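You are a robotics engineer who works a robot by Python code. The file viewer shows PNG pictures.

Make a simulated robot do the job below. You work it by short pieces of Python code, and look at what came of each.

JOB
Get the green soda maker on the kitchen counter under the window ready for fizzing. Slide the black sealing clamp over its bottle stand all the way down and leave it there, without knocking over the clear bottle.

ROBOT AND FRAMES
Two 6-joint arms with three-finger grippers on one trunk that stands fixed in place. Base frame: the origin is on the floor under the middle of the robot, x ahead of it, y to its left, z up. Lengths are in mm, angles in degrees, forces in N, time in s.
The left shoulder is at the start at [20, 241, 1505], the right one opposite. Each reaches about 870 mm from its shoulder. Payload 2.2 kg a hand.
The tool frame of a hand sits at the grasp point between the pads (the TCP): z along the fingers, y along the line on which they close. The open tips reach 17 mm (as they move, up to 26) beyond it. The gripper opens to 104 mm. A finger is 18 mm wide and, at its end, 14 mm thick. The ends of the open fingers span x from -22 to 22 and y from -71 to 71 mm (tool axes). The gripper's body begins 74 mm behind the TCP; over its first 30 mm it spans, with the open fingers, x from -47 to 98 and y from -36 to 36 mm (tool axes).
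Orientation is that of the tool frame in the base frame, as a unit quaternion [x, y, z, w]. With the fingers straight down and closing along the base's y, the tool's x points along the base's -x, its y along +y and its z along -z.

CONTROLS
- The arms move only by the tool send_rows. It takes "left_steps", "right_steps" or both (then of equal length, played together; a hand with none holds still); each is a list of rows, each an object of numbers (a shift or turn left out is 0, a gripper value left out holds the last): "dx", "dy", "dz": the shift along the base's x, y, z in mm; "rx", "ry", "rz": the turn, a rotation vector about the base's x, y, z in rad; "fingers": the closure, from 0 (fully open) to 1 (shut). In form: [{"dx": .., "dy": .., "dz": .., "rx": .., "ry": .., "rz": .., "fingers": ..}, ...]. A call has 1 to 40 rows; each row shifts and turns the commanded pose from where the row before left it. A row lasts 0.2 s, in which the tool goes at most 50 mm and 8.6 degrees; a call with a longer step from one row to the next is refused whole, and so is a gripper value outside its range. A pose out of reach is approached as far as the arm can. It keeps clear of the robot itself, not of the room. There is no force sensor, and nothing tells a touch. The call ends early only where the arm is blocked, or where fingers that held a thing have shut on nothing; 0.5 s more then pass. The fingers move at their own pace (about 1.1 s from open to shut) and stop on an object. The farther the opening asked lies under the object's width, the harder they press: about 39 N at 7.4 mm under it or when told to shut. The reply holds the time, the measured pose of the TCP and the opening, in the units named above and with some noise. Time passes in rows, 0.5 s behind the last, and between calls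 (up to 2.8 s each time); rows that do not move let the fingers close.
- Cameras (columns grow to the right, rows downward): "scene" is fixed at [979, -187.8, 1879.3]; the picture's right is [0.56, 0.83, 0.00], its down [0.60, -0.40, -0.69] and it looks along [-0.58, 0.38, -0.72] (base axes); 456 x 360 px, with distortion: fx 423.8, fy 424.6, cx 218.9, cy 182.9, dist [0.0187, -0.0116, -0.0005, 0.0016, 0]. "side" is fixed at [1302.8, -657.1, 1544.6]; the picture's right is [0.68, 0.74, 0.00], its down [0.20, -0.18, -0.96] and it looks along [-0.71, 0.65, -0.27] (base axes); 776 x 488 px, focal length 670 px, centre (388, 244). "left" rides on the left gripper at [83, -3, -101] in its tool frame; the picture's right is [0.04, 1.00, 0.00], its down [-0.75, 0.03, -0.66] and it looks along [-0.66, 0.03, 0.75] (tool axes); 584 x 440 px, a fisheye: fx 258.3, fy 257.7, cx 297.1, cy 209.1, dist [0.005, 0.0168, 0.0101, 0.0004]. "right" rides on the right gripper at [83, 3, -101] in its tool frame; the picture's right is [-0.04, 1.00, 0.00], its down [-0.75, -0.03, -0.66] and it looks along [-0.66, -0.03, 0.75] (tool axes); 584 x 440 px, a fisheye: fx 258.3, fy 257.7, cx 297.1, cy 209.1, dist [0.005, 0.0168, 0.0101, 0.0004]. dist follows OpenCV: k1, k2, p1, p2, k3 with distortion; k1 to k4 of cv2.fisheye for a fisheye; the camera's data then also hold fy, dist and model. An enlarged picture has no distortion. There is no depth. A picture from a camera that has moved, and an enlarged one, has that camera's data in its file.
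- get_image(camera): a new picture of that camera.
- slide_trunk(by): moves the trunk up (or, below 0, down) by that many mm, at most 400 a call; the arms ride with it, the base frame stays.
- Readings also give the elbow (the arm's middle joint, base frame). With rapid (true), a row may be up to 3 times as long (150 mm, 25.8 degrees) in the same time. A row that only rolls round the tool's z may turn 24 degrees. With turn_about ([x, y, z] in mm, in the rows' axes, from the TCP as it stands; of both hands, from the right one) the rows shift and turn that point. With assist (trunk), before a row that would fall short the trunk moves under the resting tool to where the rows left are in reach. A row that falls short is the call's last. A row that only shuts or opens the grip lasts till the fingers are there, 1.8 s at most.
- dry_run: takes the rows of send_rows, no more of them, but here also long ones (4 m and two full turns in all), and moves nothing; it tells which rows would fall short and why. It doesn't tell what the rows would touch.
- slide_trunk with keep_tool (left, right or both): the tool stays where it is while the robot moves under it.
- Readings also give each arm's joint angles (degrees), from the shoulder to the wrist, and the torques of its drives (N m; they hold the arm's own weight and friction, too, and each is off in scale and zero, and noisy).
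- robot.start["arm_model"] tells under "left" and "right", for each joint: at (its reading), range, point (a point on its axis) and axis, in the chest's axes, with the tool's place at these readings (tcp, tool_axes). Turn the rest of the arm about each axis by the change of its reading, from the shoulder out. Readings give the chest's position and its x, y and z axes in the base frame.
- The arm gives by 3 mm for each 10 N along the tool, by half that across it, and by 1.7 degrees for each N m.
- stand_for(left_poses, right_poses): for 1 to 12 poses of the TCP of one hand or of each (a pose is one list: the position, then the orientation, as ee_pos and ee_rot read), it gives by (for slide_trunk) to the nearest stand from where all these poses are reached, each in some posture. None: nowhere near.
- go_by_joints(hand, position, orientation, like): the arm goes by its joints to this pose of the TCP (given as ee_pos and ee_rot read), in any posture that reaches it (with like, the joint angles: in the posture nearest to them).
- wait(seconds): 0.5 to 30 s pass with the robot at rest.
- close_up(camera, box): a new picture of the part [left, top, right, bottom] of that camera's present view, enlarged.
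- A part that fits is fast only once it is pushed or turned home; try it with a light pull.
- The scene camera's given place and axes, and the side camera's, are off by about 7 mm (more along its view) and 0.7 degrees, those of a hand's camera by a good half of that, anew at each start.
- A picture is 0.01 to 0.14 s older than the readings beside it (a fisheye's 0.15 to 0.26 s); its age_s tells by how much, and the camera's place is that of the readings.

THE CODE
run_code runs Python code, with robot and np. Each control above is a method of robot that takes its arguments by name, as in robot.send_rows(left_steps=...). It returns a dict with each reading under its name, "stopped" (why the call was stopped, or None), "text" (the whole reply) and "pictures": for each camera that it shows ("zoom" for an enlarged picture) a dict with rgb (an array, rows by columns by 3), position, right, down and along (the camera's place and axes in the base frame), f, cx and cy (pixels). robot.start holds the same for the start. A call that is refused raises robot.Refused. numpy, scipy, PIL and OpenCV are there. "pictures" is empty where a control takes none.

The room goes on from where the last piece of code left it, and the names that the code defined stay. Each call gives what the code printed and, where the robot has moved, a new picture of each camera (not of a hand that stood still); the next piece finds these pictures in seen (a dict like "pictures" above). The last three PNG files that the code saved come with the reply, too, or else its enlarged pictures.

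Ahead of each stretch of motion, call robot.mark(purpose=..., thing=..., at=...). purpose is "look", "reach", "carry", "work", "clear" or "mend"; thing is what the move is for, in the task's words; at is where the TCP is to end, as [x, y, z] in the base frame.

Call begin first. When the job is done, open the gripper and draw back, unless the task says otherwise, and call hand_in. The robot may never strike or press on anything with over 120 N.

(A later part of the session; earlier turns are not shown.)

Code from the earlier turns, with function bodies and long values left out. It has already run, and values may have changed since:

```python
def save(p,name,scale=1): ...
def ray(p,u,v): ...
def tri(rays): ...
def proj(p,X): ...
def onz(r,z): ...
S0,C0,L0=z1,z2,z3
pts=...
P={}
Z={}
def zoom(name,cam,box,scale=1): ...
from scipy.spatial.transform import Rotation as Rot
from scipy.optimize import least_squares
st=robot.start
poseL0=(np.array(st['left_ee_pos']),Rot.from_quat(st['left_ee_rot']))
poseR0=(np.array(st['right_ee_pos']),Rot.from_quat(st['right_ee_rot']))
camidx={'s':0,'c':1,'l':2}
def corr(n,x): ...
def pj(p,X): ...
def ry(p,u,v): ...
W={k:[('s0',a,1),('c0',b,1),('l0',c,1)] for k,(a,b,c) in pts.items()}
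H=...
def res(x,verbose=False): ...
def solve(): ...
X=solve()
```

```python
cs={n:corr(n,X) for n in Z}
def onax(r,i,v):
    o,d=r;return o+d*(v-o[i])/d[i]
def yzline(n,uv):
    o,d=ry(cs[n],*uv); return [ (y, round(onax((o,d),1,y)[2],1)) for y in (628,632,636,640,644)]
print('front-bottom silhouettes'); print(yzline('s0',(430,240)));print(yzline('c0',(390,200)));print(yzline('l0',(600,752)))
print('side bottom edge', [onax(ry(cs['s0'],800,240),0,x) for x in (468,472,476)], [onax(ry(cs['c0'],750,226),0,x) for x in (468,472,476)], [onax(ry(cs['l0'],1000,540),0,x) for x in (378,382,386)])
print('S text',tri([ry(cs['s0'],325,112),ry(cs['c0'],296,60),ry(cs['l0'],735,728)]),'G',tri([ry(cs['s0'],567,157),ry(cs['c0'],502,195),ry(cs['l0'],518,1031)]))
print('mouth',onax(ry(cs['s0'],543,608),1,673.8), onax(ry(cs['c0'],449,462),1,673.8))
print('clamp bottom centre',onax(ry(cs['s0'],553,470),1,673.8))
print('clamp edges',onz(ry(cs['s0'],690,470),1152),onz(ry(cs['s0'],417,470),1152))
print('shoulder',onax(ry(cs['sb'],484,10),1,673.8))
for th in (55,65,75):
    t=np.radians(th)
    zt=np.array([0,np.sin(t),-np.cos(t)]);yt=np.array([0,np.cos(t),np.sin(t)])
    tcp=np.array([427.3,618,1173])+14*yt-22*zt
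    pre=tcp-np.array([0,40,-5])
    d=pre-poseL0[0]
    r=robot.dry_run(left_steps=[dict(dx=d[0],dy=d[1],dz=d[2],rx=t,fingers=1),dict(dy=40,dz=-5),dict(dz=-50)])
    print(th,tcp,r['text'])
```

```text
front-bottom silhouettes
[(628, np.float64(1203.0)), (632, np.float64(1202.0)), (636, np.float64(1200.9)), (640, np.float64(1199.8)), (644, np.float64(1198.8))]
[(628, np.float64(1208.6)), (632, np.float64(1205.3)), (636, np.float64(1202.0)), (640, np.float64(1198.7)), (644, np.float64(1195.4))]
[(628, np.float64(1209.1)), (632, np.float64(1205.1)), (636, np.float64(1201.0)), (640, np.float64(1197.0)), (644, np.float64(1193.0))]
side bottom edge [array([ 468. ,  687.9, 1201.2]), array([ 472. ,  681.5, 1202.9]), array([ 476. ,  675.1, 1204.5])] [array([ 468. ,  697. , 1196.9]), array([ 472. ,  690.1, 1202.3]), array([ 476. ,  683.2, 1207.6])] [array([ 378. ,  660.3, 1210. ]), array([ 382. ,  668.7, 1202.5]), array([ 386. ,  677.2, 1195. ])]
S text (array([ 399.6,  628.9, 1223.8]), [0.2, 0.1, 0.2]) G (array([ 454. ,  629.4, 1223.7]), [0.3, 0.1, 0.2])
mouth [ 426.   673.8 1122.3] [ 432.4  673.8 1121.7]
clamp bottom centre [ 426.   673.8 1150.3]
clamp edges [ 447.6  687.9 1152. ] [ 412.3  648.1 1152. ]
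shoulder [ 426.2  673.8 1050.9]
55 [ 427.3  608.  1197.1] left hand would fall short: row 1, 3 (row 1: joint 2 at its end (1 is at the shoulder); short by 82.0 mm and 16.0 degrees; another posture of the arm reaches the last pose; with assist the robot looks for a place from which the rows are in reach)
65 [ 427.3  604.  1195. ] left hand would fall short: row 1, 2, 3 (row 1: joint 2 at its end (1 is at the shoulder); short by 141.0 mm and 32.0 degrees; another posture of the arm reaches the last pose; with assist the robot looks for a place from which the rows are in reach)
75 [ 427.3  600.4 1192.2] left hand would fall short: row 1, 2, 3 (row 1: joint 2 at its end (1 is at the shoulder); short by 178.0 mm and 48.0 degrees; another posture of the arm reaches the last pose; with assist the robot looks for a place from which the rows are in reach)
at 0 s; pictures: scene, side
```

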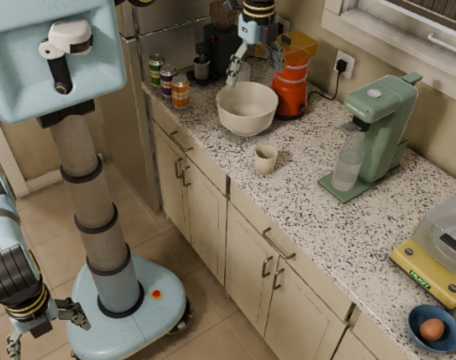

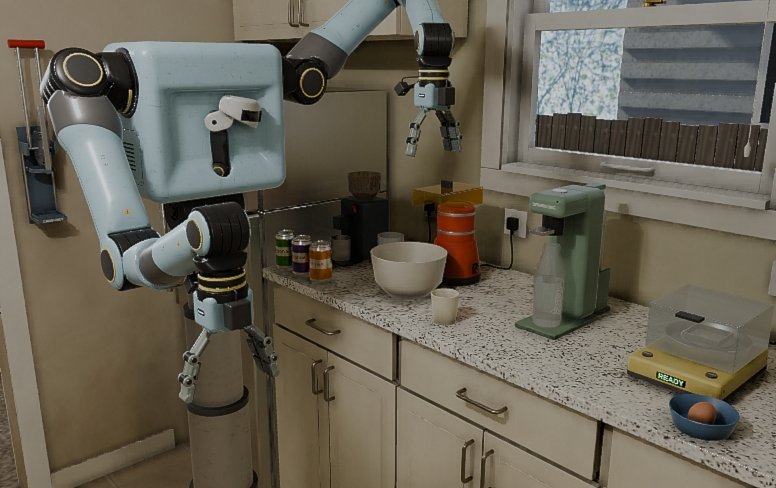

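```python
am=st['arm_model']['left']
q0=np.array(am['at']);rng=np.array(am['range']);PT=np.array(am['point']);AX=np.array(am['axis'])
chest=np.array(st['chest position']);CA=np.array(st['chest axes']).T
act=[0,1,3,4,5,6]
def rodr(a,t):
    a=a/np.linalg.norm(a);K=np.array([[0,-a[2],a[1]],[a[2],0,-a[0]],[-a[1],a[0],0]]);return np.eye(3)+np.sin(t)*K+(1-np.cos(t))*K@K
def fk(q,dz=0,full=False):
    R=np.eye(3);t=np.zeros(3);J=[];A=[]
    for i in act:
        J.append(R@PT[i]+t);A.append(R@AX[i])
        Ri=rodr(AX[i],np.radians(q[i]-q0[i]));ti=PT[i]-Ri@PT[i]
        t=R@ti+t;R=R@Ri
    c=chest+[0,0,dz]
    p=CA@(R@np.array(am['tcp'])+t)+c;Rt=CA@R@np.array(am['tool_axes']).T
    if full: return p,Rt,np.array(J)@CA.T+c,np.array(A)@CA.T
    return p,Rt
def ik(p,R,q,dz=0,it=60,lim=True):
    q=np.array(q,float)
    for _ in range(it):
        pp,RR,J,A=fk(q,dz,True)
        e=np.r_[(p-pp)/300,Rot.from_matrix(R@RR.T).as_rotvec()]
        if np.linalg.norm(e)<1e-4: break
        Jm=np.vstack([np.cross(A,pp-J).T/300,A.T])
        dq=Jm.T@np.linalg.solve(Jm@Jm.T+1e-4*np.eye(6),e)
        dq*=min(1,0.3/np.abs(dq).max())
        q[act]+=np.degrees(dq)
        if lim:q=np.clip(q,rng[:,0],rng[:,1])
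    return q,np.linalg.norm(e)
print(fk(q0,0,True))
R0=poseL0[1].as_matrix()
rs=np.random.default_rng(0)
def allik(p,R,dz=0,n=25):
    sols=[]
    for _ in range(n):
        q,e=ik(p,R,rs.uniform(rng[:,0],rng[:,1]),dz)
        if e<1e-3 and not any(np.abs(q-s).max()<2 for s in sols): sols.append(q)
    return sols
def ori(th,yaw,roll):
    return (Rot.from_euler('z',yaw,degrees=True)*Rot.from_euler('x',th,degrees=True)*Rot.from_quat([0,1,0,0])*Rot.from_euler('z',roll,degrees=True)).as_matrix()
for th in (25,35,45,55,65):
  for yaw in (0,-20,-40):
    R=ori(th,yaw,0)
    tcp=np.array([427.3,618,1173])+14*R[:,1]-22*R[:,2]
    print(th,yaw,[(s,fk(s,0,True)[2][2]) for s in allik(tcp,R)])
```

```text
(array([ 324. ,  363.4, 1376.8]), array([[-1., -0.,  0.],
       [-0.,  1.,  0.],
       [-0.,  0., -1.]]), array([[  20.1,  169.1, 1506.5],
       [  20.1,  240.1, 1506.5],
       [  72.2,  495.2, 1732.1],
       [ 166.8,  464.9, 1695.7],
       [ 324. ,  363.4, 1588.9],
       [ 324. ,  363.4, 1533.9]]), array([[-0. , -1. ,  0. ],
       [ 1. , -0. , -0.1],
       [-0.1,  0.7, -0.7],
       [-0.7,  0.5,  0.5],
       [-0.5, -0.8, -0. ],
       [-0. ,  0. ,  1. ]]))
25 0 [(array([ -50.8,  129.8,    0. ,   88.9,  -85.6,   45.4, -154.1]), array([ 209.7,  503.8, 1621.5])), (array([  19.2,   50.2,    0. ,   88.9,   23.8, -106.4,   -8.8]), array([ 121.1,  503.8, 1309. ])), (array([  19.2,   50.2,    0. ,   88.9, -156.2,  106.3,  171.1]), array([ 121.2,  503.8, 1309.1]))]
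25 -20 [(array([  11.1,   58. ,    0. ,   94.2, -145.3,   95.3,  159.7]), array([  85. ,  531. , 1333.6])), (array([-45. , 122. ,   0. ,  94.2,  81. , -42.5,  13.1]), array([ 170.4,  531.1, 1613.6])), (array([ 11.1,  58. ,   0. ,  94.3,  34.7, -95.3, -20.3]), array([  84.9,  531.1, 1333.7]))]
25 -40 [(array([ -37.8,  111.8,    0. ,   96.8, -106.5,   41.1,  171.9]), array([ 122.4,  558.7, 1588.4])), (array([  1.5,  68.2,   0. ,  96.8,  47.6, -80.2, -32.6]), array([  53.9,  558.8, 1379.9])), (array([-37.8, 111.8,   0. ,  96.8,  73.4, -41.1,  -8.1]), array([ 122.3,  558.8, 1588.4]))]
35 0 [(array([  17.5,   45.6,    0. ,   93. ,    9.5, -107.2,   -9.7]), array([ 121.2,  485.3, 1286.6])), (array([-53.8, 134.4,   0. ,  93. ,  81.9, -49. ,  42. ]), array([ 231.8,  485.3, 1623.7]))]
35 -20 [(array([  6.6,  56.3,   0. , 100.5,  23.5, -93.9, -16.1]), array([  72.2,  525.8, 1321. ])), (array([   6.6,   56.3,    0. ,  100.5, -156.5,   93.8,  163.9]), array([  72.3,  525.7, 1321. ])), (array([-46.8, 123.7,   0. , 100.5,  61.8, -47.2,  33. ]), array([ 179.6,  525.8, 1614.5]))]
35 -40 [(array([  -8.9,   74. ,    0. ,  104.1, -140.5,   71.2,  160.6]), array([  35.6,  570. , 1408.3])), (array([ -8.9,  74. ,   0. , 104.2,  39.5, -71.2, -19.4]), array([  35.6,  570.1, 1408.5])), (array([-35.4, 105.9,   0. , 104.2,  49.4, -47.3,   8.2]), array([  99.6,  570.1, 1565.7])), (array([ -35.4,  106. ,    0. ,  104.1, -130.6,   47.2, -171.7]), array([  99.7,  570. , 1565.9]))]
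45 0 [(array([  15.9,   40.2,    0. ,   95.3,   -6.1, -106.4,  -11.9]), array([ 120.9,  461.5, 1262.5])), (array([-58.2, 139.8,   0. ,  95.3,  73.8, -54.3,  55.1]), array([ 259.1,  461.6, 1618.6]))]
45 -20 [(array([  3.3,  52.5,   0. , 104.8,   9.6, -92.9, -14.2]), array([  62.3,  512.3, 1299.5])), (array([-51.3, 127.5,   0. , 104.8,  48.3, -54.2,  49.8]), array([ 202.2,  512.4, 1613.2])), (array([ -51.3,  127.5,    0. ,  104.7, -131.7,   54.2, -130.2]), array([ 202.4,  512.3, 1613.2]))]
45 -40 [(array([-16.4,  76. ,   0. , 109.4,  25.8, -67.6,  -7. ]), array([  25.8,  573. , 1418. ])), (array([-38. , 104. ,   0. , 109.4,  29.9, -53.4,  23.1]), array([  95.3,  573.1, 1553.2]))]
55 0 [(array([  14.2,   34.5,    0. ,   95.6,  -21.7, -103.3,  -13.8]), array([ 119. ,  434.7, 1239.9])), (array([-63.7, 145.4,   0. ,  95.6,  69.6, -60.9,  65.1]), array([ 287. ,  434.7, 1604.4]))]
55 -20 [(array([-57.7, 133. ,   0. , 106.9,  40.3, -62.8,  63.6]), array([ 234.2,  491.2, 1605.5])), (array([  0.6,  47. ,   0. , 106.9,  -5.9, -90.8, -14.1]), array([  53. ,  491.1, 1272.8]))]
55 -40 [(array([-19.3,  71. ,   0. , 112.4,   8.8, -68.7,  -1.4]), array([  11.9,  564.7, 1391.1]))]
65 0 [(array([ 12.7,  29.3,   0. ,  94.1, 143.5,  98.6, 166. ]), array([ 115.6,  408.1, 1221.2])), (array([ 12.7,  29.3,   0. ,  94.1, -36.5, -98.6, -14. ]), array([ 115.5,  408. , 1221.1]))]
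65 -20 [(array([ -1.5,  40.9,   0. , 106.7, -21.9, -86.7, -13.8]), array([  43.5,  464.6, 1246.2])), (array([-65.2, 139.1,   0. , 106.7,  37.2, -72. ,  74.3]), array([ 268.4,  464.8, 1587.7])), (array([ -1.5,  40.9,   0. , 106.7, 158.1,  86.7, 166.2]), array([  43.6,  464.8, 1246.3]))]
65 -40 [(array([-20. ,  62.5,   0. , 112.9,  -9. , -68.8,  -0.4]), array([  -5.5,  544.6, 1347.3])), (array([-57.8, 117.4,   0. , 112.9,   5. , -70.9,  59.3]), array([ 170.1,  544.7, 1564.9]))]
at 0 s; pictures: none, as the robot has not moved
```

```python
def ori2(th,ph,roll=0):
    return (Rot.from_euler('x',th,degrees=True)*Rot.from_quat([0,1,0,0])*Rot.from_euler('y',ph,degrees=True)*Rot.from_euler('z',roll,degrees=True)).as_matrix()
qs=np.array([-51,127,0,104,48,-54,50.])
for th in (42,46,50):
  for ph in (0,-10,-15,-20,-25):
    R=ori2(th,ph)
    tcp=np.array([427.3,616,1172])+14*R[:,1]-22*R[:,2]
    o=[]
    for d in (-45*R[:,2],np.zeros(3),np.array([0,0,-60])):
        q,e=ik(tcp+d,R,qs,lim=False);o.append(q[act])
    print(th,ph,np.round(R[:,2]*100),*o)
```

```text
42 0 [  0.  67. -74.] [-51.1 140.6 100.7  78.2 -56.2  52.5] [-56.9 138.4  95.   75.9 -52.5  51.9] [-68.3 142.6  89.2  75.7 -46.1  58.2]
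42 -10 [ 17.  66. -73.] [-45.1 129.9 109.9  57.7 -58.9  60.3] [-52.2 130.1 102.7  56.  -53.   61. ] [-65.  136.2  96.9  53.3 -46.4  72. ]
42 -15 [ 26.  65. -72.] [-41.8 122.4 113.7  47.7 -61.7  60.7] [-49.8 124.8 105.8  46.4 -54.2  63.4] [-63.8 132.5  99.9  42.5 -47.6  77.4]
42 -20 [ 34.  63. -70.] [-37.3 112.  116.8  37.9 -65.4  57. ] [-47.2 118.6 108.3  37.1 -55.5  64. ] [-62.8 128.5 102.3  32.2 -49.   81.6]
42 -25 [ 42.  61. -67.] [-24.2  88.4 119.3  26.5 -73.8  37.9] [-44.  111.  110.3  28.3 -56.6  61.9] [-62.1 124.2 104.1  22.4 -50.3  84.9]
46 0 [  0.  72. -69.] [-53.5 143.5 101.3  76.1 -58.1  57.5] [-58.9 140.7  95.5  73.3 -54.9  56.6] [-70.1 144.8  89.5  73.4 -49.   62.6]
46 -10 [ 17.  71. -68.] [-48.5 133.8 110.6  55.9 -60.9  65.7] [-54.7 132.9 103.3  53.8 -55.8  65.6] [-67.2 138.8  97.2  51.9 -49.9  75.7]
46 -15 [ 26.  69. -67.] [-45.8 127.1 114.3  45.9 -63.6  66.8] [-52.7 128.1 106.4  44.3 -57.1  68.1] [-66.2 135.4 100.2  41.6 -51.3  80.8]
46 -20 [ 34.  68. -65.] [-42.7 118.5 117.5  36.  -66.7  64.8] [-50.7 122.4 108.9  35.  -58.4  69.1] [-65.5 131.6 102.6  31.6 -53.   84.9]
46 -25 [ 42.  65. -63.] [-37.3 105.6 119.9  26.  -70.   57. ] [-48.2 115.7 110.9  25.9 -59.4  68.1] [-65.  127.6 104.4  22.  -54.6  87.9]
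50 0 [  0.  77. -64.] [-56.1 146.4 101.6  74.6 -60.2  62. ] [-61.  143.   95.8  71.4 -57.5  60.8] [-72.1 147.   89.4  71.9 -52.1  66.4]
50 -10 [ 17.  75. -63.] [-51.8 137.6 110.9  54.8 -63.2  70.6] [-57.3 135.8 103.5  52.3 -58.7  69.6] [-69.6 141.5  97.1  51.3 -53.4  78.9]
50 -15 [ 26.  74. -62.] [-49.8 131.7 114.6  44.9 -65.9  72.2] [-55.7 131.3 106.6  42.9 -60.2  72.3] [-68.7 138.2 100.1  41.3 -55.   83.7]
50 -20 [ 34.  72. -60.] [-47.5 124.2 117.8  34.9 -68.8  71.3] [-54.  126.1 109.2  33.6 -61.6  73.5] [-68.2 134.7 102.5  31.7 -56.9  87.5]
50 -25 [ 42.  69. -58.] [-44.3 114.5 120.2  24.8 -71.3  66.9] [-52.2 120.1 111.2  24.5 -62.7  73.1] [-67.9 130.9 104.3  22.3 -58.7  90.4]
at 0 s; pictures: none, as the robot has not moved
```

```python
Rg=ori2(47,-15)
tcp_g=np.array([427.3,615,1174])+14*Rg[:,1]-24*Rg[:,2]
pre=tcp_g+np.array([-12,-42,22])
def path_rows(p0,Ra,p1,Rb,n,ctrl=None,fingers=None):
    rv=Rot.from_matrix(Rb@Ra.T).as_rotvec()
    u=np.linspace(0,1,n+1);s=u*u*(3-2*u)
    c=(p0+p1)/2 if ctrl is None else ctrl
    ps=[(1-k)**2*p0+2*k*(1-k)*c+k*k*p1 for k in s]
    rows=[]
    for i in range(n):
        d=ps[i+1]-ps[i];r=rv*(s[i+1]-s[i])
        row=dict(dx=float(d[0]),dy=float(d[1]),dz=float(d[2]),rx=float(r[0]),ry=float(r[1]),rz=float(r[2]))
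        if fingers is not None: row['fingers']=fingers
        rows.append(row)
    return rows,ps,[Rot.from_rotvec(rv*k).as_matrix()@Ra for k in s]
rows,ps,Rs=path_rows(poseL0[0],R0,pre,Rg,14,fingers=1.0)
q=q0.copy()
for p,R in zip(ps,Rs):
    q,e=ik(p,R,q,lim=False);print(p,q[act],fk(q,0,True)[2][2])
d=tcp_g-pre
r=robot.dry_run(left_steps=rows+[dict(dx=d[0],dy=d[1],dz=d[2])]+[dict(dz=-10)]*4+[dict(dz=-5)]*6)
print(r['text'])
```

```text
[ 322.9  364.6 1375.1] [ -5.3 131.  129.4 120.9 -60.9  33.2] [  71.3  499.1 1727.8]
[ 324.2  367.5 1372.9] [ -5.6 130.8 129.4 119.7 -60.9  33.6] [  72.6  499.9 1726.6]
[ 327.7  375.7 1366.6] [ -6.7 130.3 129.4 116.4 -61.   34.9] [  76.2  501.9 1723.3]
[ 333.1  388.3 1357. ] [ -8.3 129.5 129.3 111.2 -61.2  37. ] [  81.9  505.  1717.9]
[ 340.   404.4 1344.8] [-10.6 128.5 129.1 104.6 -61.5  39.6] [  89.6  508.6 1710.8]
[ 348.   423.2 1330.5] [-13.6 127.5 128.8  97.  -61.9  42.7] [  99.1  512.3 1702.4]
[ 356.8  443.7 1314.9] [-17.3 126.7 128.1  88.7 -62.3  46.1] [ 110.4  515.2 1693.2]
[ 366.   465.1 1298.6] [-21.7 126.3 127.2  80.2 -62.7  49.8] [ 123.4  516.8 1683.8]
[ 375.2  486.5 1282.3] [-26.5 126.3 125.7  72.  -62.9  53.9] [ 138.3  516.6 1674.7]
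[ 384.   507.  1266.7] [-31.7 127.  123.9  64.5 -63.   58.1] [ 154.5  514.3 1666. ]
[ 392.   525.7 1252.4] [-36.8 128.  121.8  58.1 -63.1  62.3] [ 171.1  510.6 1657.4]
[ 398.9  541.9 1240.1] [-41.4 129.2 119.5  52.9 -63.3  66.1] [ 186.5  506.  1649. ]
[ 404.3  554.5 1230.5] [-45.2 130.3 117.5  49.3 -63.5  69.2] [ 199.1  501.7 1641.4]
[ 407.8  562.7 1224.3] [-47.7 131.1 116.1  47.  -63.7  71.2] [ 207.5  498.6 1635.8]
[ 409.1  565.6 1222. ] [-48.6 131.4 115.5  46.3 -63.8  71.9] [ 210.5  497.5 1633.7]
left hand would fall short: row 25 (row 25: joint 1 at its end (1 is at the shoulder); short by 6.0 mm and 0.0 degrees; another posture of the arm reaches the last pose; with assist the robot looks for a place from which the rows are in reach)
at 0 s; pictures: scene, side
```

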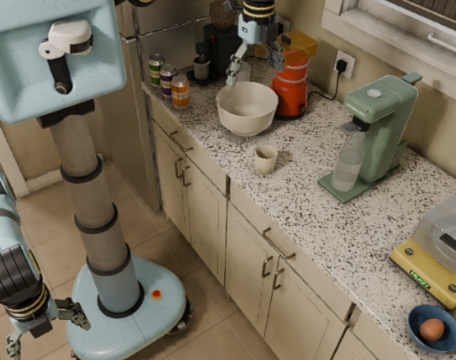

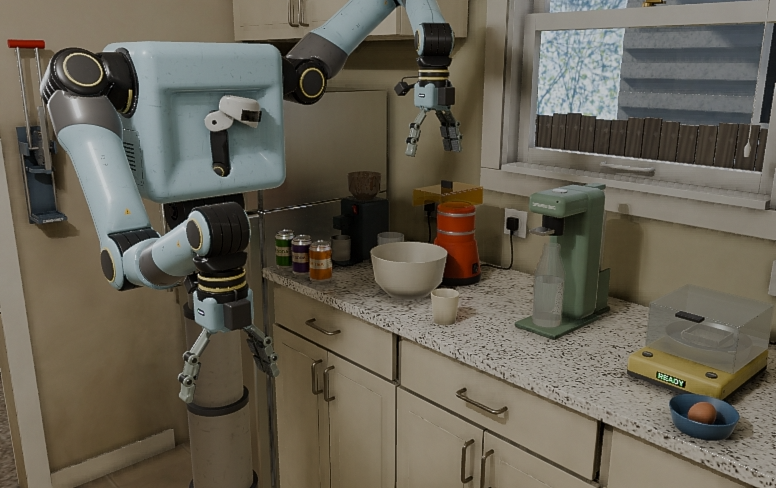

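```python
rows,ps,Rs=path_rows(poseL0[0],R0,pre,Rg,13,fingers=1.0)
robot.mark(purpose='reach',thing='black sealing clamp of the soda maker',at=[float(v) for v in pre])
r=robot.send_rows(left_steps=rows);print(r['text'])
cmd=pre.copy()
pose1=(np.array(r['left_ee_pos']),Rot.from_quat(r['left_ee_rot']))
zoom('s1','side',[460,165,590,255],1.5)
zoom('c1','scene',[305,75,395,155],2)
zoom('l1','left',[210,60,410,260],2)
```

```text
clock: 3.1
left_ee_pos: [411.2, 566.1, 1222.5]
left_ee_rot: [0.054, 0.909, 0.395, 0.12]
left_grip_width: 0.1
left_joint angles: [-48.5, 132.0, 0.0, 115.5, 46.6, -63.6, 72.0]
left_joint torques: [14.44, 8.23, 0.44, -1.71, -0.51, -1.19, -0.07]
left_elbow: [211.7, 495.0, 1634.9]
right_ee_pos: [515.2, -241.4, 1115.9]
right_ee_rot: [-0.001, 1.0, 0.0, 0.0]
right_grip_width: 104.0
right_joint angles: [29.4, 0.0, 0.0, 85.8, 0.0, -115.2, 0.0]
right_joint torques: [20.04, -0.6, 0.51, 7.49, 0.31, 0.09, 0.46]
right_elbow: [215.3, -237.8, 1220.8]
left joints allow a turn about the tool's z of: [240.0, -100.0]
trunk travel left (down, up): [-697.0, 45.0]
chest position: [0.7, -0.9, 1506.2]
chest axes: [[1.0, 0.0, -0.0009], [0.0, 1.0, -0.0001], [0.0009, 0.0001, 1.0]]
at 3 s; pictures: scene, left, side, s1.png, c1.png, l1.png
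```

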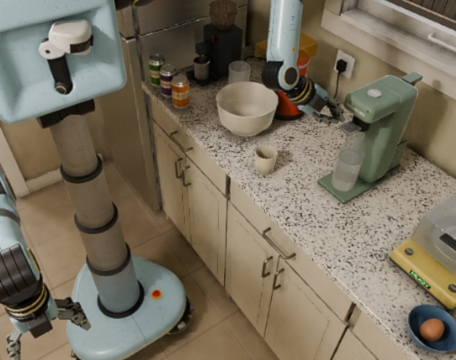

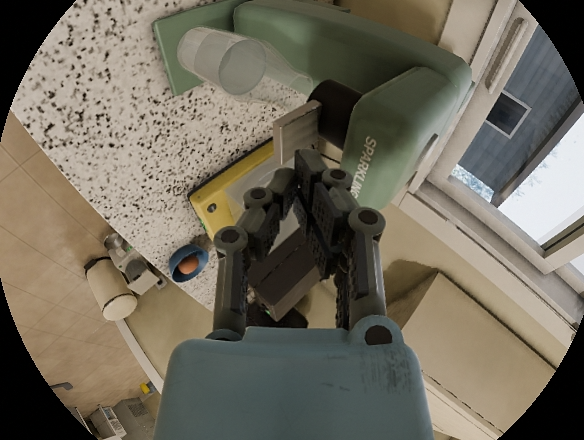

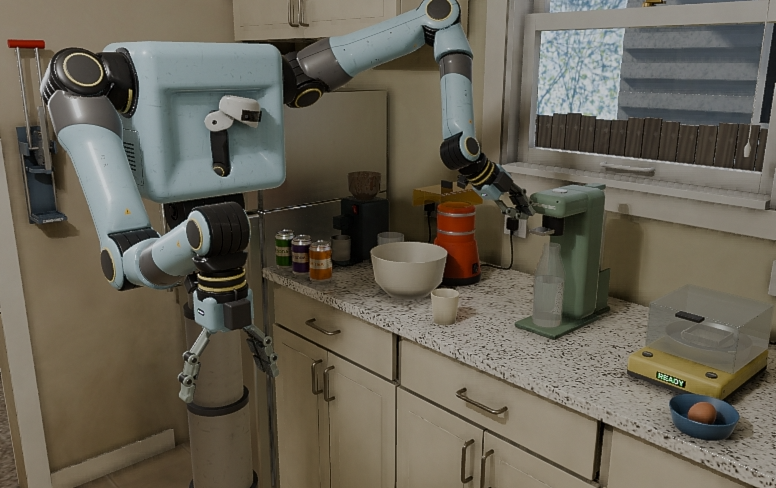

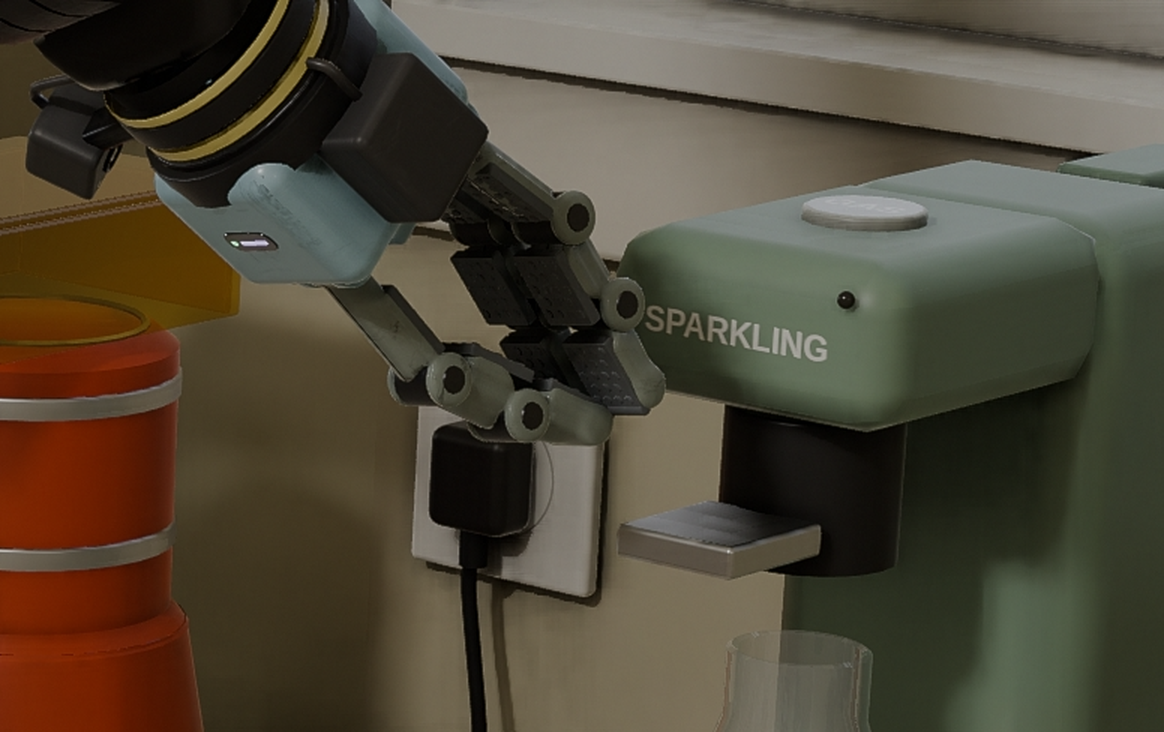

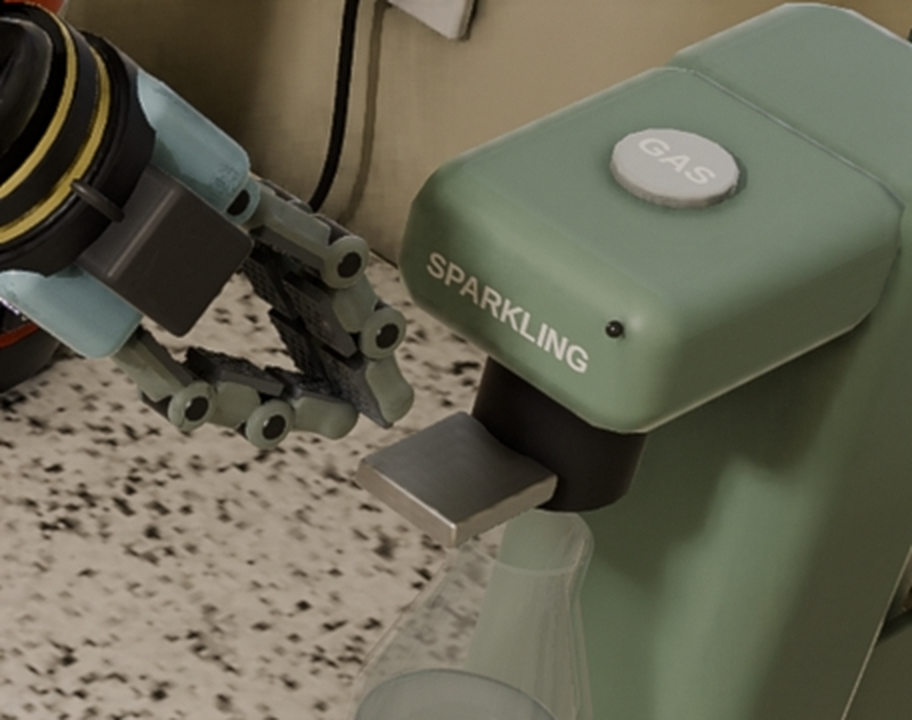

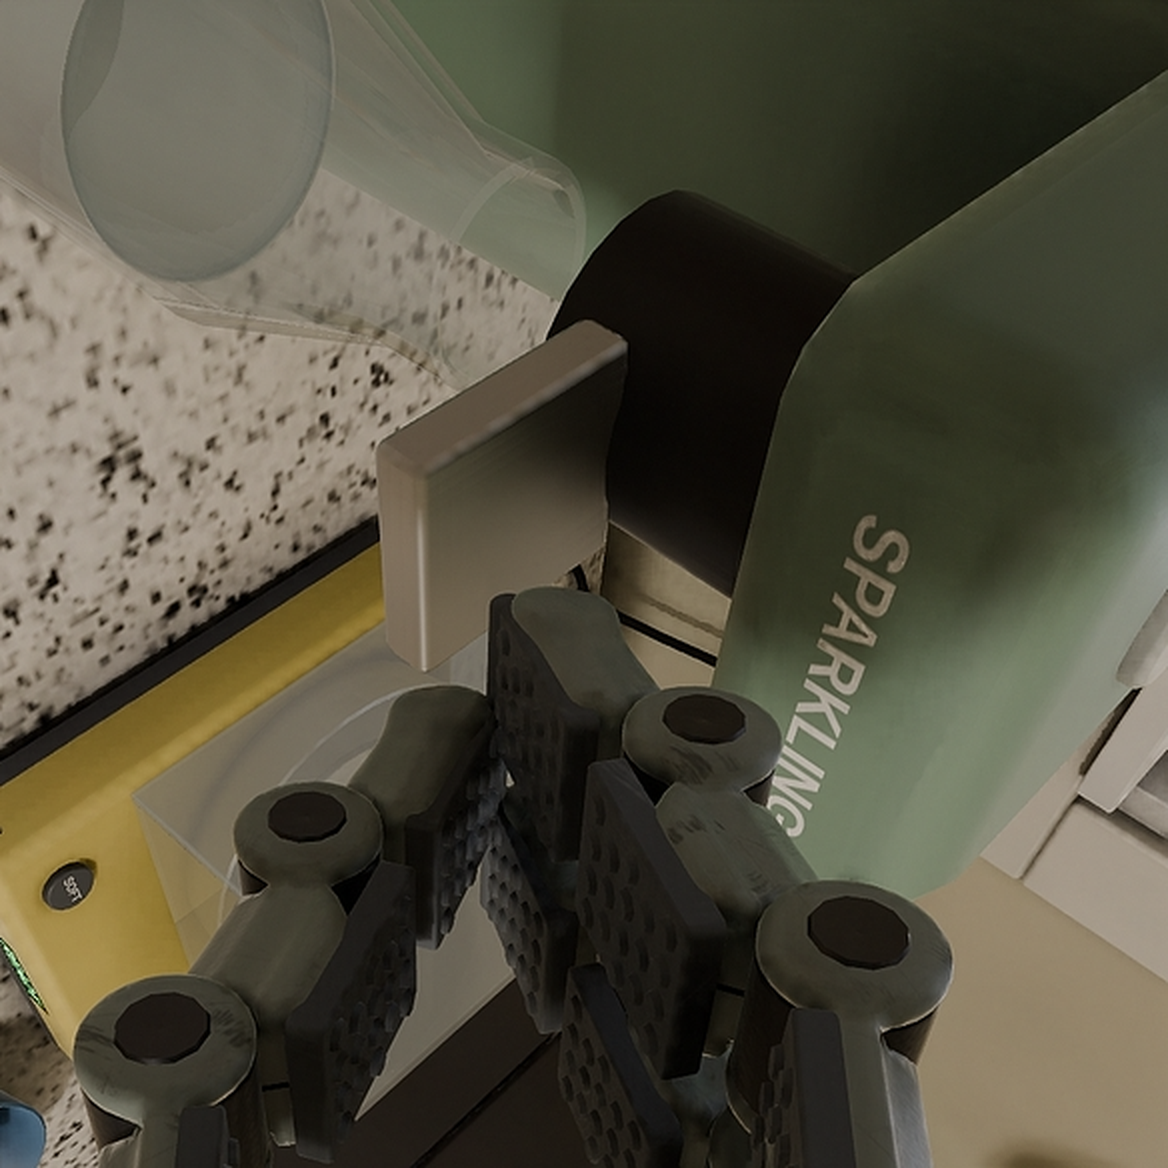

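```python
for k,uv in {'A':(424,474),'B':(428,669),'D':(627,343),'Alow':(379,445),'Blow':(388,648)}.items():
    print(k,pj(corr('l1',X),P[k]),uv); W[k].append(('l1',uv,1.5))
X=solve();cs={n:corr(n,X) for n in Z}
tp,R1=pose1
def totool(Xw,pose=pose1): return pose[1].inv().apply(Xw-pose[0])
def ontoolx(n,uv,x,pose=pose1):
    o,d=ry(cs[n],*uv);o=totool(o,pose);d=pose[1].inv().apply(d);return o+d*(x-o[0])/d[0]
for nm,a,b,c,xx in (('tp',(454,378),(196,409),(163,1027),8.7),('td',(532,416),(274,426),(307,816),8.7),('fp',(577,217),(349,264),(859,932),21.6),('fd',(627,305),(387,336),(704,718),21.6)):
    Xw,e=tri([ry(cs['s1'],*a),ry(cs['c1'],*b)]);print(nm,Xw,e,totool(Xw),ontoolx('l1',c,xx))
print('thumb outline')
for uv in ((235,830),(350,780),(378,740),(392,705),(415,688),(450,686),(485,695),(495,712)):
    t=ontoolx('l1',uv,7);print(t,tp+R1.apply(t),tp+R1.apply(t*[-1,1,1]))
print('finger outline')
for uv in ((492,597),(515,594),(545,587),(590,594),(615,615),(625,650),(780,740)):
    t=ontoolx('l1',uv,21);print(t,tp+R1.apply(t),tp+R1.apply(t*[-1,1,1]))
print('far finger pad corner',tri([ry(cs['s1'],648,413),ry(cs['c1'],390,426)]))
```

```text
A [424.  462.5] (424, 474)
B [428.9 659.2] (428, 669)
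D [639.  331.2] (627, 343)
Alow [383.4 431.4] (379, 445)
Blow [393.9 639.3] (388, 648)
17.555945949369058 [[ 1.3  3.  -3.   0.5 -0.3 -0.3]
 [ 3.9 -2.2  2.4  0.5  0.7 -0. ]
 [ 0.3 -3.7 -5.   0.  -0.4  0.1]] [  9.   21.8  53.8 -41.3  63.2 -12.8]
A [ 409.4  604.8 1167.9] [0.7 1.  1. ]
B [ 446.7  605.4 1167.5] [0.7 1.  0.9]
C [ 447.1  648.2 1167.6] [0.7 1.1 1. ]
D [ 409.8  648.4 1167.9] [0.7 1.2 1. ]
LED [ 463.   628.7 1238.7] [0.6 1.  0.9]
Alow [ 409.2  605.  1159.8] [0.7 1.1 1. ]
Blow [ 447.6  605.  1159.8] [0.7 1.  0.9]
water [ 427.2  672.3 1035.3] [1.  1.4 1.3]
b1 [371.1 622.2 919.3] [1.6 2.  2.2]
b2 [484.3 622.3 919.3] [1.5 1.9 2. ]
tp [ 411.5  520.9 1223.6] [0.1, 0.1] [ -9.2 -30.  -32.6] [  8.7 -30.2 -27.5]
td [ 417.7  548.7 1209.9] [0.1, 0.1] [ -7.5 -21.1  -2.3] [  8.7 -21.8   1.6]
fp [ 423.   557.  1265.4] [0.2, 0.2] [-20.7  25.2 -31.6] [ 21.6  25.1 -27.3]
fd [ 430.8  571.4 1240.1] [0.1, 0.1] [-21.   16.5  -2.7] [21.6 16.5  2.1]
thumb outline
[  7.  -29.1   1.1] [ 404.6  548.4 1199.3] [ 418.1  545.7 1201.7]
[  7.  -18.3  10.3] [ 407.1  562.2 1201.1] [ 420.6  559.5 1203.6]
[  7.  -15.9  17.9] [ 409.1  569.2 1197.8] [ 422.6  566.5 1200.3]
[  7.  -14.9  25.1] [ 411.   575.  1193.8] [ 424.5  572.3 1196.3]
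[  7.  -12.4  29. ] [ 412.   579.4 1193.1] [ 425.5  576.7 1195.6]
[ 7.  -8.3 29.7] [ 412.2  582.7 1195.6] [ 425.7  580.  1198.1]
[ 7.  -4.1 28. ] [ 411.7  584.3 1199.8] [ 425.2  581.6 1202.3]
[ 7.  -2.9 24.4] [ 410.8  582.7 1203. ] [ 424.3  580.  1205.5]
finger outline
[21.  -3.8 25.5] [ 397.6  585.6 1199.2] [ 438.1  577.5 1206.6]
[21.  -1.3 26.4] [ 397.8  587.9 1200.5] [ 438.4  579.8 1207.9]
[21.   2.1 28.3] [ 398.3  591.5 1201.7] [ 438.9  583.4 1209.1]
[21.  7. 27.] [ 398.   594.  1206.1] [ 438.5  585.9 1213.5]
[21.   9.4 22.5] [ 396.8  592.5 1210.9] [ 437.4  584.4 1218.3]
[21.  10.  15.2] [ 394.9  587.7 1216.1] [ 435.5  579.6 1223.5]
[21.  23.5 -0.3] [ 390.9  586.  1236.2] [ 431.5  577.8 1243.6]
far finger pad corner (array([ 436. ,  576.7, 1209.7]), [0.0, 0.0])
at 3 s; pictures: none, as the robot has not moved
```

```python
H2=[('s1',-1,[(454,378),(532,416),(577,217),(627,305)]),('c1',-1,[(196,409),(274,426),(349,264),(387,336)]),('l1',1,[(163,1027),(307,816),(859,932),(704,718)])]
nW=len(W);o2=24+3*nW
def cams(x):
    cs={n:corr(n,x) for n in Z}
    dL0,dR0,dL1=x[o2:o2+9].reshape(3,3)
    for n in cs:
        if n in('l0','lb','lf','le'): cs[n]['position']=cs[n]['position']+dL0
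        elif n[0]=='l': cs[n]['position']=cs[n]['position']+dL1
    return cs
def res2(x,verbose=False):
    out=[]
    for i,(sp,sr) in enumerate(((6,.5),(6,.5),(3,.3))):
        out+=list(x[6*i:6*i+3]/np.array([sp,sp,sp*1.6]))+list(x[6*i+3:6*i+6]/sr)
    a,b,y1,z1_,y2,z2_=x[18:24]
    out+=[(b-a-13)/.5,(a-10.5)/2]
    dL0,dR0,dL1=x[o2:o2+9].reshape(3,3);out+=list(x[o2:o2+9]/2)
    cp=x[o2+9:o2+17].reshape(4,2)
    cs=cams(x)
    def e(n,X,uv,s):
        p=cs[n];d=(X-p['position'])@p['along']
        r=(pj(p,X)-uv)/p['scale']/p['f']*d
        if verbose: print(n,r,end='; ')
        return list(r/s)
    for n,pose,sg,uvs in H:
        tp,R=pose;dd=dL0 if pose is poseL0 else dR0
        for q,uv in zip([(sg*a,-y1,z1_),(sg*a,-y2,z2_),(sg*b,y1,z1_),(sg*b,y2,z2_)],uvs):
            out+=e(n,tp+dd+R.apply(q),uv,.4)
    for n,sg,uvs in H2:
        for xx,c,uv in zip((a,a,b,b),cp,uvs): out+=e(n,pose1[0]+dL1+pose1[1].apply([sg*xx,*c]),uv,.4)
    for j,k in enumerate(W):
        for n,uv,s in W[k]: out+=e(n,x[24+3*j:27+3*j],uv,.5*s)
    return np.array(out)
s=least_squares(res2,np.r_[X,np.zeros(9),-30,-30,-21,0,25,-30,16,0]);X2=s.x
print(s.cost,X2[:18].reshape(3,6),X2[18:24],X2[o2:o2+9].reshape(3,3),X2[o2+9:].reshape(4,2))
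for j,k in enumerate(W): P[k]=X2[24+3*j:27+3*j];print(k,P[k])
res2(X2,True);print()
cs=cams(X2);dL1=X2[o2+6:o2+9];pose1c=(pose1[0]+dL1,pose1[1]);tp=pose1c[0]
print('thumb outline')
for uv in ((235,830),(350,780),(378,740),(392,705),(415,688),(450,686),(485,695),(495,712)):
    t=ontoolx('l1',uv,7,pose1c);print(t,tp+R1.apply(t),tp+R1.apply(t*[-1,1,1]))
print('finger outline')
for uv in ((492,597),(515,594),(545,587),(590,594),(615,615),(625,650),(780,740)):
    t=ontoolx('l1',uv,21,pose1c);print(t,tp+R1.apply(t),tp+R1.apply(t*[-1,1,1]))
print('far finger pad corner',tri([ry(cs['s1'],648,413),ry(cs['c1'],390,426)]))
```

```text
14.988354959741967 [[ 2.6 -1.2 -4.4  0.3 -0.3 -0.2]
 [ 3.7 -1.   1.8  0.6  0.7  0.1]
 [ 0.3 -3.1 -7.  -0.  -0.4  0. ]] [ 10.   23.   53.7 -43.3  63.  -14.8] [[ 0.9 -0.2 -1.4]
 [-0.1 -0.1  0.3]
 [-1.2 -0.2  0.8]] [[-30.  -29.8]
 [-21.5  -0.9]
 [ 24.9 -29.9]
 [ 16.3  -0.8]]
A [ 410.1  606.  1167. ]
B [ 447.6  606.4 1166.8]
C [ 447.9  649.5 1166.7]
D [ 410.3  650.  1166.9]
LED [ 463.9  630.  1238. ]
Alow [ 409.8  606.2 1158.9]
Blow [ 448.5  606.  1159.1]
water [ 427.8  673.6 1034.1]
b1 [371.6 623.2 918. ]
b2 [485.  623.1 918.1]
sl [ 0.1 -0.1]; sl [-0.3 -0.1]; sl [-0.  0.]; sl [0.1 0.2]; cl [0.1 0. ]; cl [-0.1 -0.3]; cl [-0.1  0.2]; cl [0.1 0.1]; sr [-0.1  0. ]; sr [0.3 0.3]; sr [-0.1 -0.1]; sr [-0.1 -0.2]; cr [-0.   0.1]; cr [0.1 0.1]; cr [ 0. -0.]; cr [-0.1 -0.1]; lf [-0.1 -0. ]; lf [-0. -0.]; lf [ 0.2 -0.1]; lf [-0. -0.]; s1 [-0.1  0.3]; s1 [ 0.1 -0.1]; s1 [ 0.2 -0.1]; s1 [ 0.1 -0. ]; c1 [ 0.  -0.3]; c1 [-0.1  0.2]; c1 [-0.1  0.1]; c1 [-0.  0.]; l1 [0.1 0. ]; l1 [0.1 0. ]; l1 [0.  0.1]; l1 [-0.1  0.1]; s0 [ 0.3 -0.4]; c0 [ 0.1 -0.1]; l0 [-0.1 -0.4]; l1 [-0.6  0.1]; s0 [-0.1 -0.2]; c0 [ 0.2 -0. ]; l0 [-0.1  0. ]; l1 [-0.5 -0.3]; s0 [ 0.2 -0.1]; c0 [-0.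  -0.1]; l0 [-0.1 -0.2]; s0 [-0.8  0.3]; c0 [0.5 0.1]; l0 [0.1 0.2]; l1 [0.2 0.2]; s0 [0.1 0. ]; c0 [-0.1  0. ]; l0 [0.1 0.1]; s0 [0.2 0. ]; c0 [-0.2 -0. ]; l0 [-0. -0.]; l1 [0. 0.]; s0 [-0.  -0.2]; c0 [0.1 0.1]; l0 [-0.1 -0.1]; l1 [ 0.4 -0.2]; sb [-0.   0.3]; cb [-0.2 -0.2]; lb [0.2 0.6]; sb [-0.2  0.5]; cb [-0.9 -0.1]; lb [0.8 0.9]; sb [-0.7  0.2]; cb [ 0.9 -0.3]; lb [-0.4 -0.1]; 
thumb outline
[  7.  -29.3   0.3] [ 403.2  547.5 1200.5] [ 416.7  544.8 1203. ]
[  7.  -18.4   9.5] [ 405.7  561.4 1202.3] [ 419.2  558.7 1204.8]
[  7.  -16.   17.3] [ 407.7  568.5 1199. ] [ 421.2  565.8 1201.5]
[  7.  -14.9  24.6] [ 409.6  574.4 1195. ] [ 423.1  571.7 1197.5]
[  7.  -12.5  28.4] [ 410.6  578.8 1194.3] [ 424.1  576.1 1196.7]
[ 7.  -8.3 29.1] [ 410.8  582.1 1196.8] [ 424.3  579.4 1199.3]
[ 7.  -4.1 27.4] [ 410.4  583.8 1201. ] [ 423.9  581.1 1203.5]
[ 7.  -2.9 23.8] [ 409.5  582.1 1204.3] [ 423.   579.4 1206.7]
finger outline
[21.  -3.7 25.3] [ 396.3  585.2 1200.3] [ 436.9  577.1 1207.6]
[21.  -1.2 26.2] [ 396.5  587.6 1201.5] [ 437.1  579.5 1208.9]
[21.   2.2 28. ] [ 397.1  591.2 1202.8] [ 437.6  583.1 1210.1]
[21.   7.2 26.8] [ 396.7  593.7 1207.2] [ 437.3  585.6 1214.6]
[21.   9.7 22.2] [ 395.6  592.2 1212.1] [ 436.1  584.1 1219.4]
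[21.  10.2 14.9] [ 393.6  587.4 1217.3] [ 434.2  579.3 1224.7]
[21.  23.9 -0.8] [ 389.6  585.6 1237.7] [ 430.1  577.5 1245.1]
far finger pad corner (array([ 437.1,  577.4, 1209.2]), [0.1, 0.1])
at 3 s; pictures: none, as the robot has not moved
```

```python
def rows_of(ds): return [dict(dx=float(a),dy=float(b),dz=float(c)) for a,b,c in ds]
ds=[(2,5,-2),(4.5,11,-5),(4.5,11,-5.5),(3,7,-5),(1,3,-4.5),(0,0,-4),(0,0,-4),(0,0,-5),(0,0,-5),(0,0,-5),(0,0,-5),(0,0,-3.5),(0,0,-2)]
end=cmd+np.sum(ds,0)
robot.mark(purpose='work',thing='black sealing clamp of the soda maker',at=[float(v) for v in end])
r=robot.send_rows(left_steps=rows_of(ds));print(r['text']);cmd=end;print(cmd)
zoom('s2','side',[490,180,600,275],1.5)
zoom('c2','scene',[315,90,395,170],2)
zoom('l2','left',[230,50,390,220],2)
```

```text
clock: 5.9
left_ee_pos: [425.7, 601.1, 1168.1]
left_ee_rot: [0.054, 0.909, 0.397, 0.12]
left_grip_width: 0.1
left_joint angles: [-60.4, 134.3, 0.0, 104.2, 43.4, -55.1, 76.7]
left_joint torques: [14.84, 6.36, 0.66, -2.18, -0.29, -0.63, -0.06]
left_elbow: [242.5, 486.3, 1596.5]
right_ee_pos: [515.2, -241.4, 1115.8]
right_ee_rot: [-0.001, 1.0, 0.0, 0.0]
right_grip_width: 104.0
right_joint angles: [29.4, 0.0, 0.0, 85.8, 0.0, -115.2, 0.0]
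right_joint torques: [19.81, -0.87, 0.54, 7.63, 0.36, 0.06, 0.48]
right_elbow: [215.3, -237.8, 1220.8]
left joints allow a turn about the tool's z of: [250.0, -90.0]
trunk travel left (down, up): [-697.0, 45.0]
chest position: [0.6, -1.1, 1506.2]
chest axes: [[1.0, 0.0001, -0.0008], [-0.0001, 1.0, 0.0], [0.0008, 0.0, 1.0]]
[ 424.1  602.6 1166.5]
at 6 s; pictures: scene, left, side, s2.png, c2.png, l2.png
```

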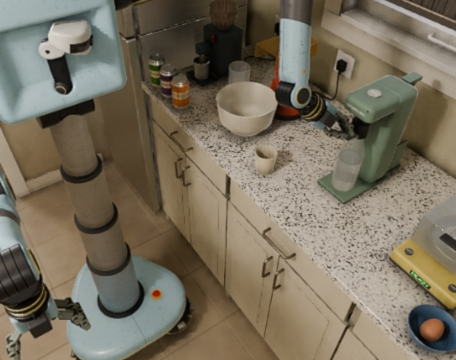

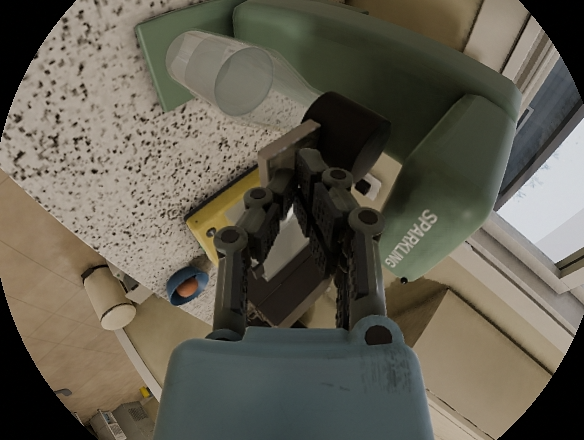

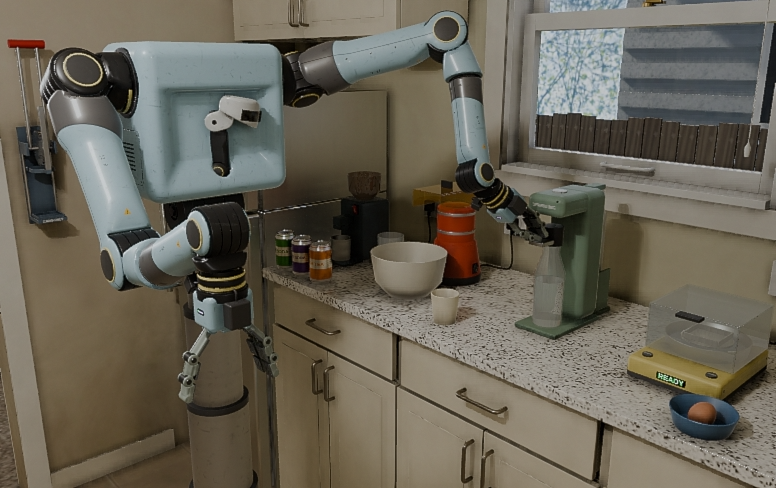

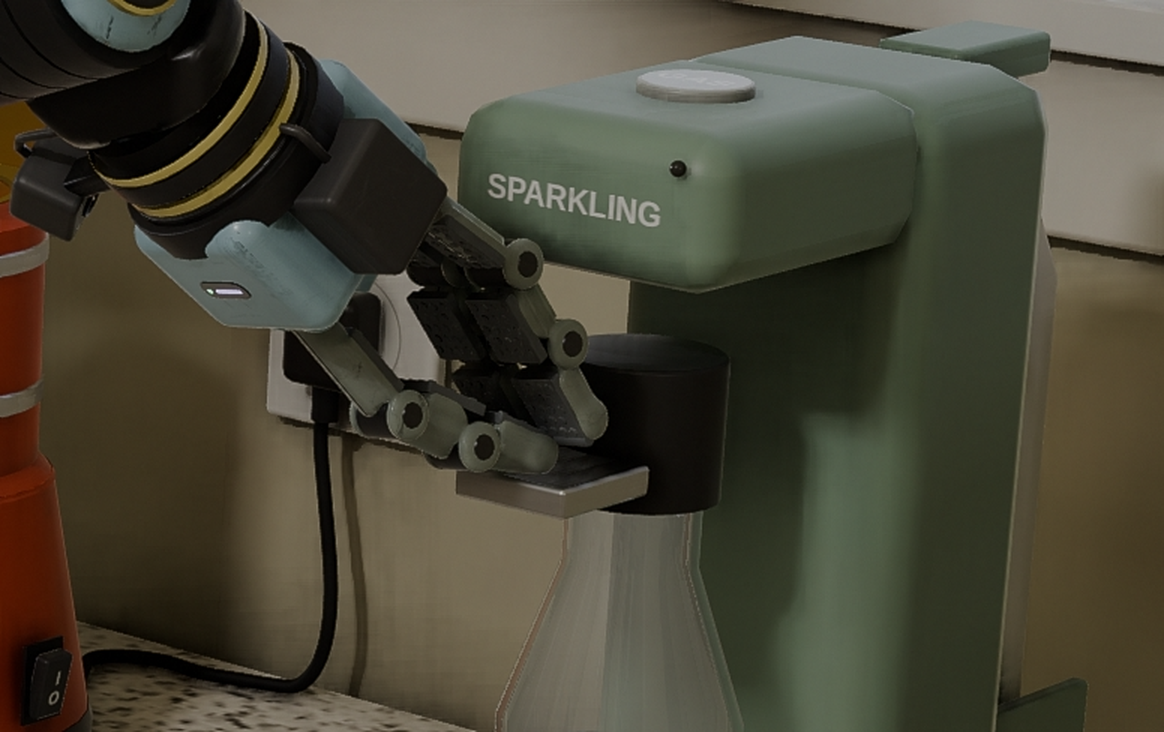

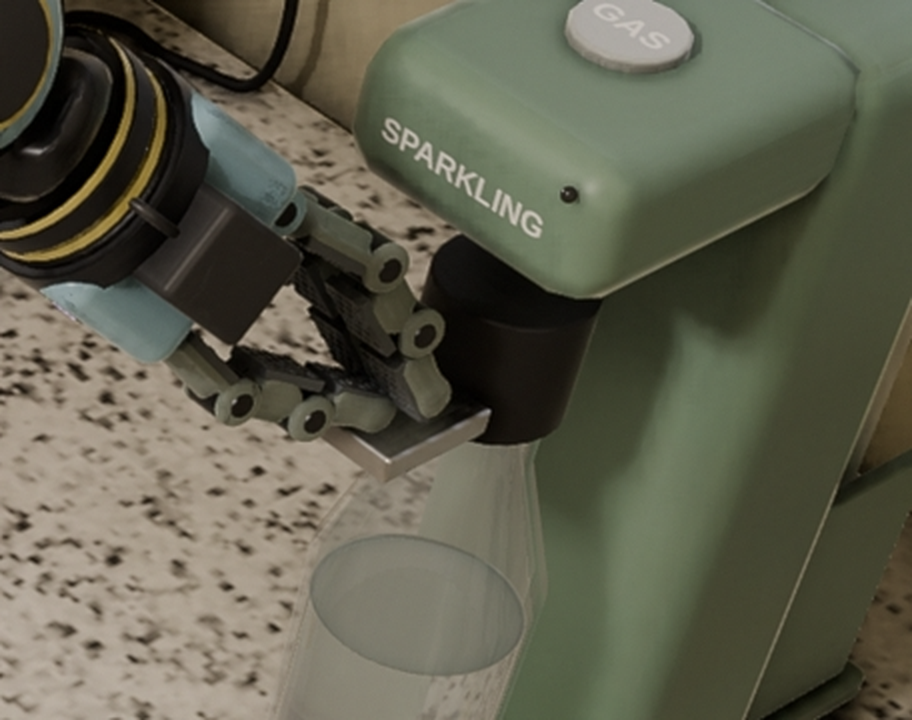

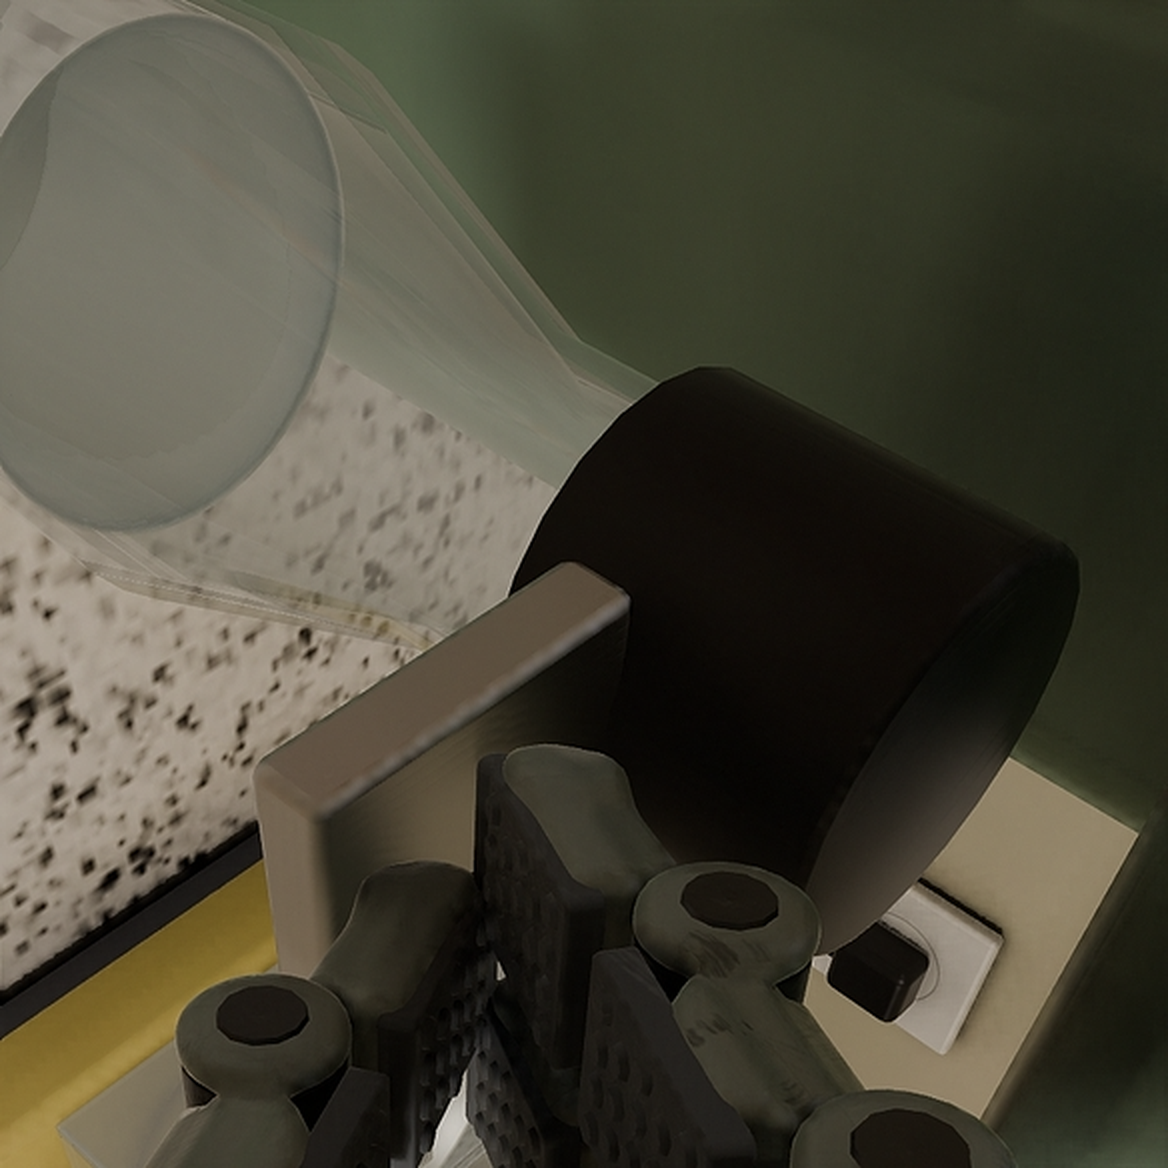

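```python
cs=cams(X2)
print('B',tri([ry(cs['s2'],563,491),ry(cs['c2'],389,460)]),P['B'])
print('C',tri([ry(cs['s2'],647,468),ry(cs['c2'],489,410)]),P['C'])
print('LED',tri([ry(cs['s2'],678,168),ry(cs['c2'],568,194)]),P['LED'])
print('water',onz(ry(cs['c2'],418,604),P['water'][2]),P['water'])
qa=np.array(r['left_joint angles']);p,R,J,A=fk(qa,0,True)
tip=p+R@np.array([7,-13,27]);print('Nm per 10N up',np.cross(A,tip-J)[:,2]/100)
```

```text
B (array([ 447.7,  605.8, 1140.8]), [0.0, 0.0]) [ 447.6  606.4 1166.8]
C (array([ 447.4,  649.6, 1140. ]), [0.0, 0.0]) [ 447.9  649.5 1166.7]
LED (array([ 463.8,  629.8, 1238.2]), [0.1, 0.1]) [ 463.9  630.  1238. ]
water [ 428.2  673.5 1034.1] [ 427.8  673.6 1034.1]
Nm per 10N up [ 4.1  1.8 -2.1 -0.6 -1.5 -0. ]
at 6 s; pictures: none, as the robot has not moved
```

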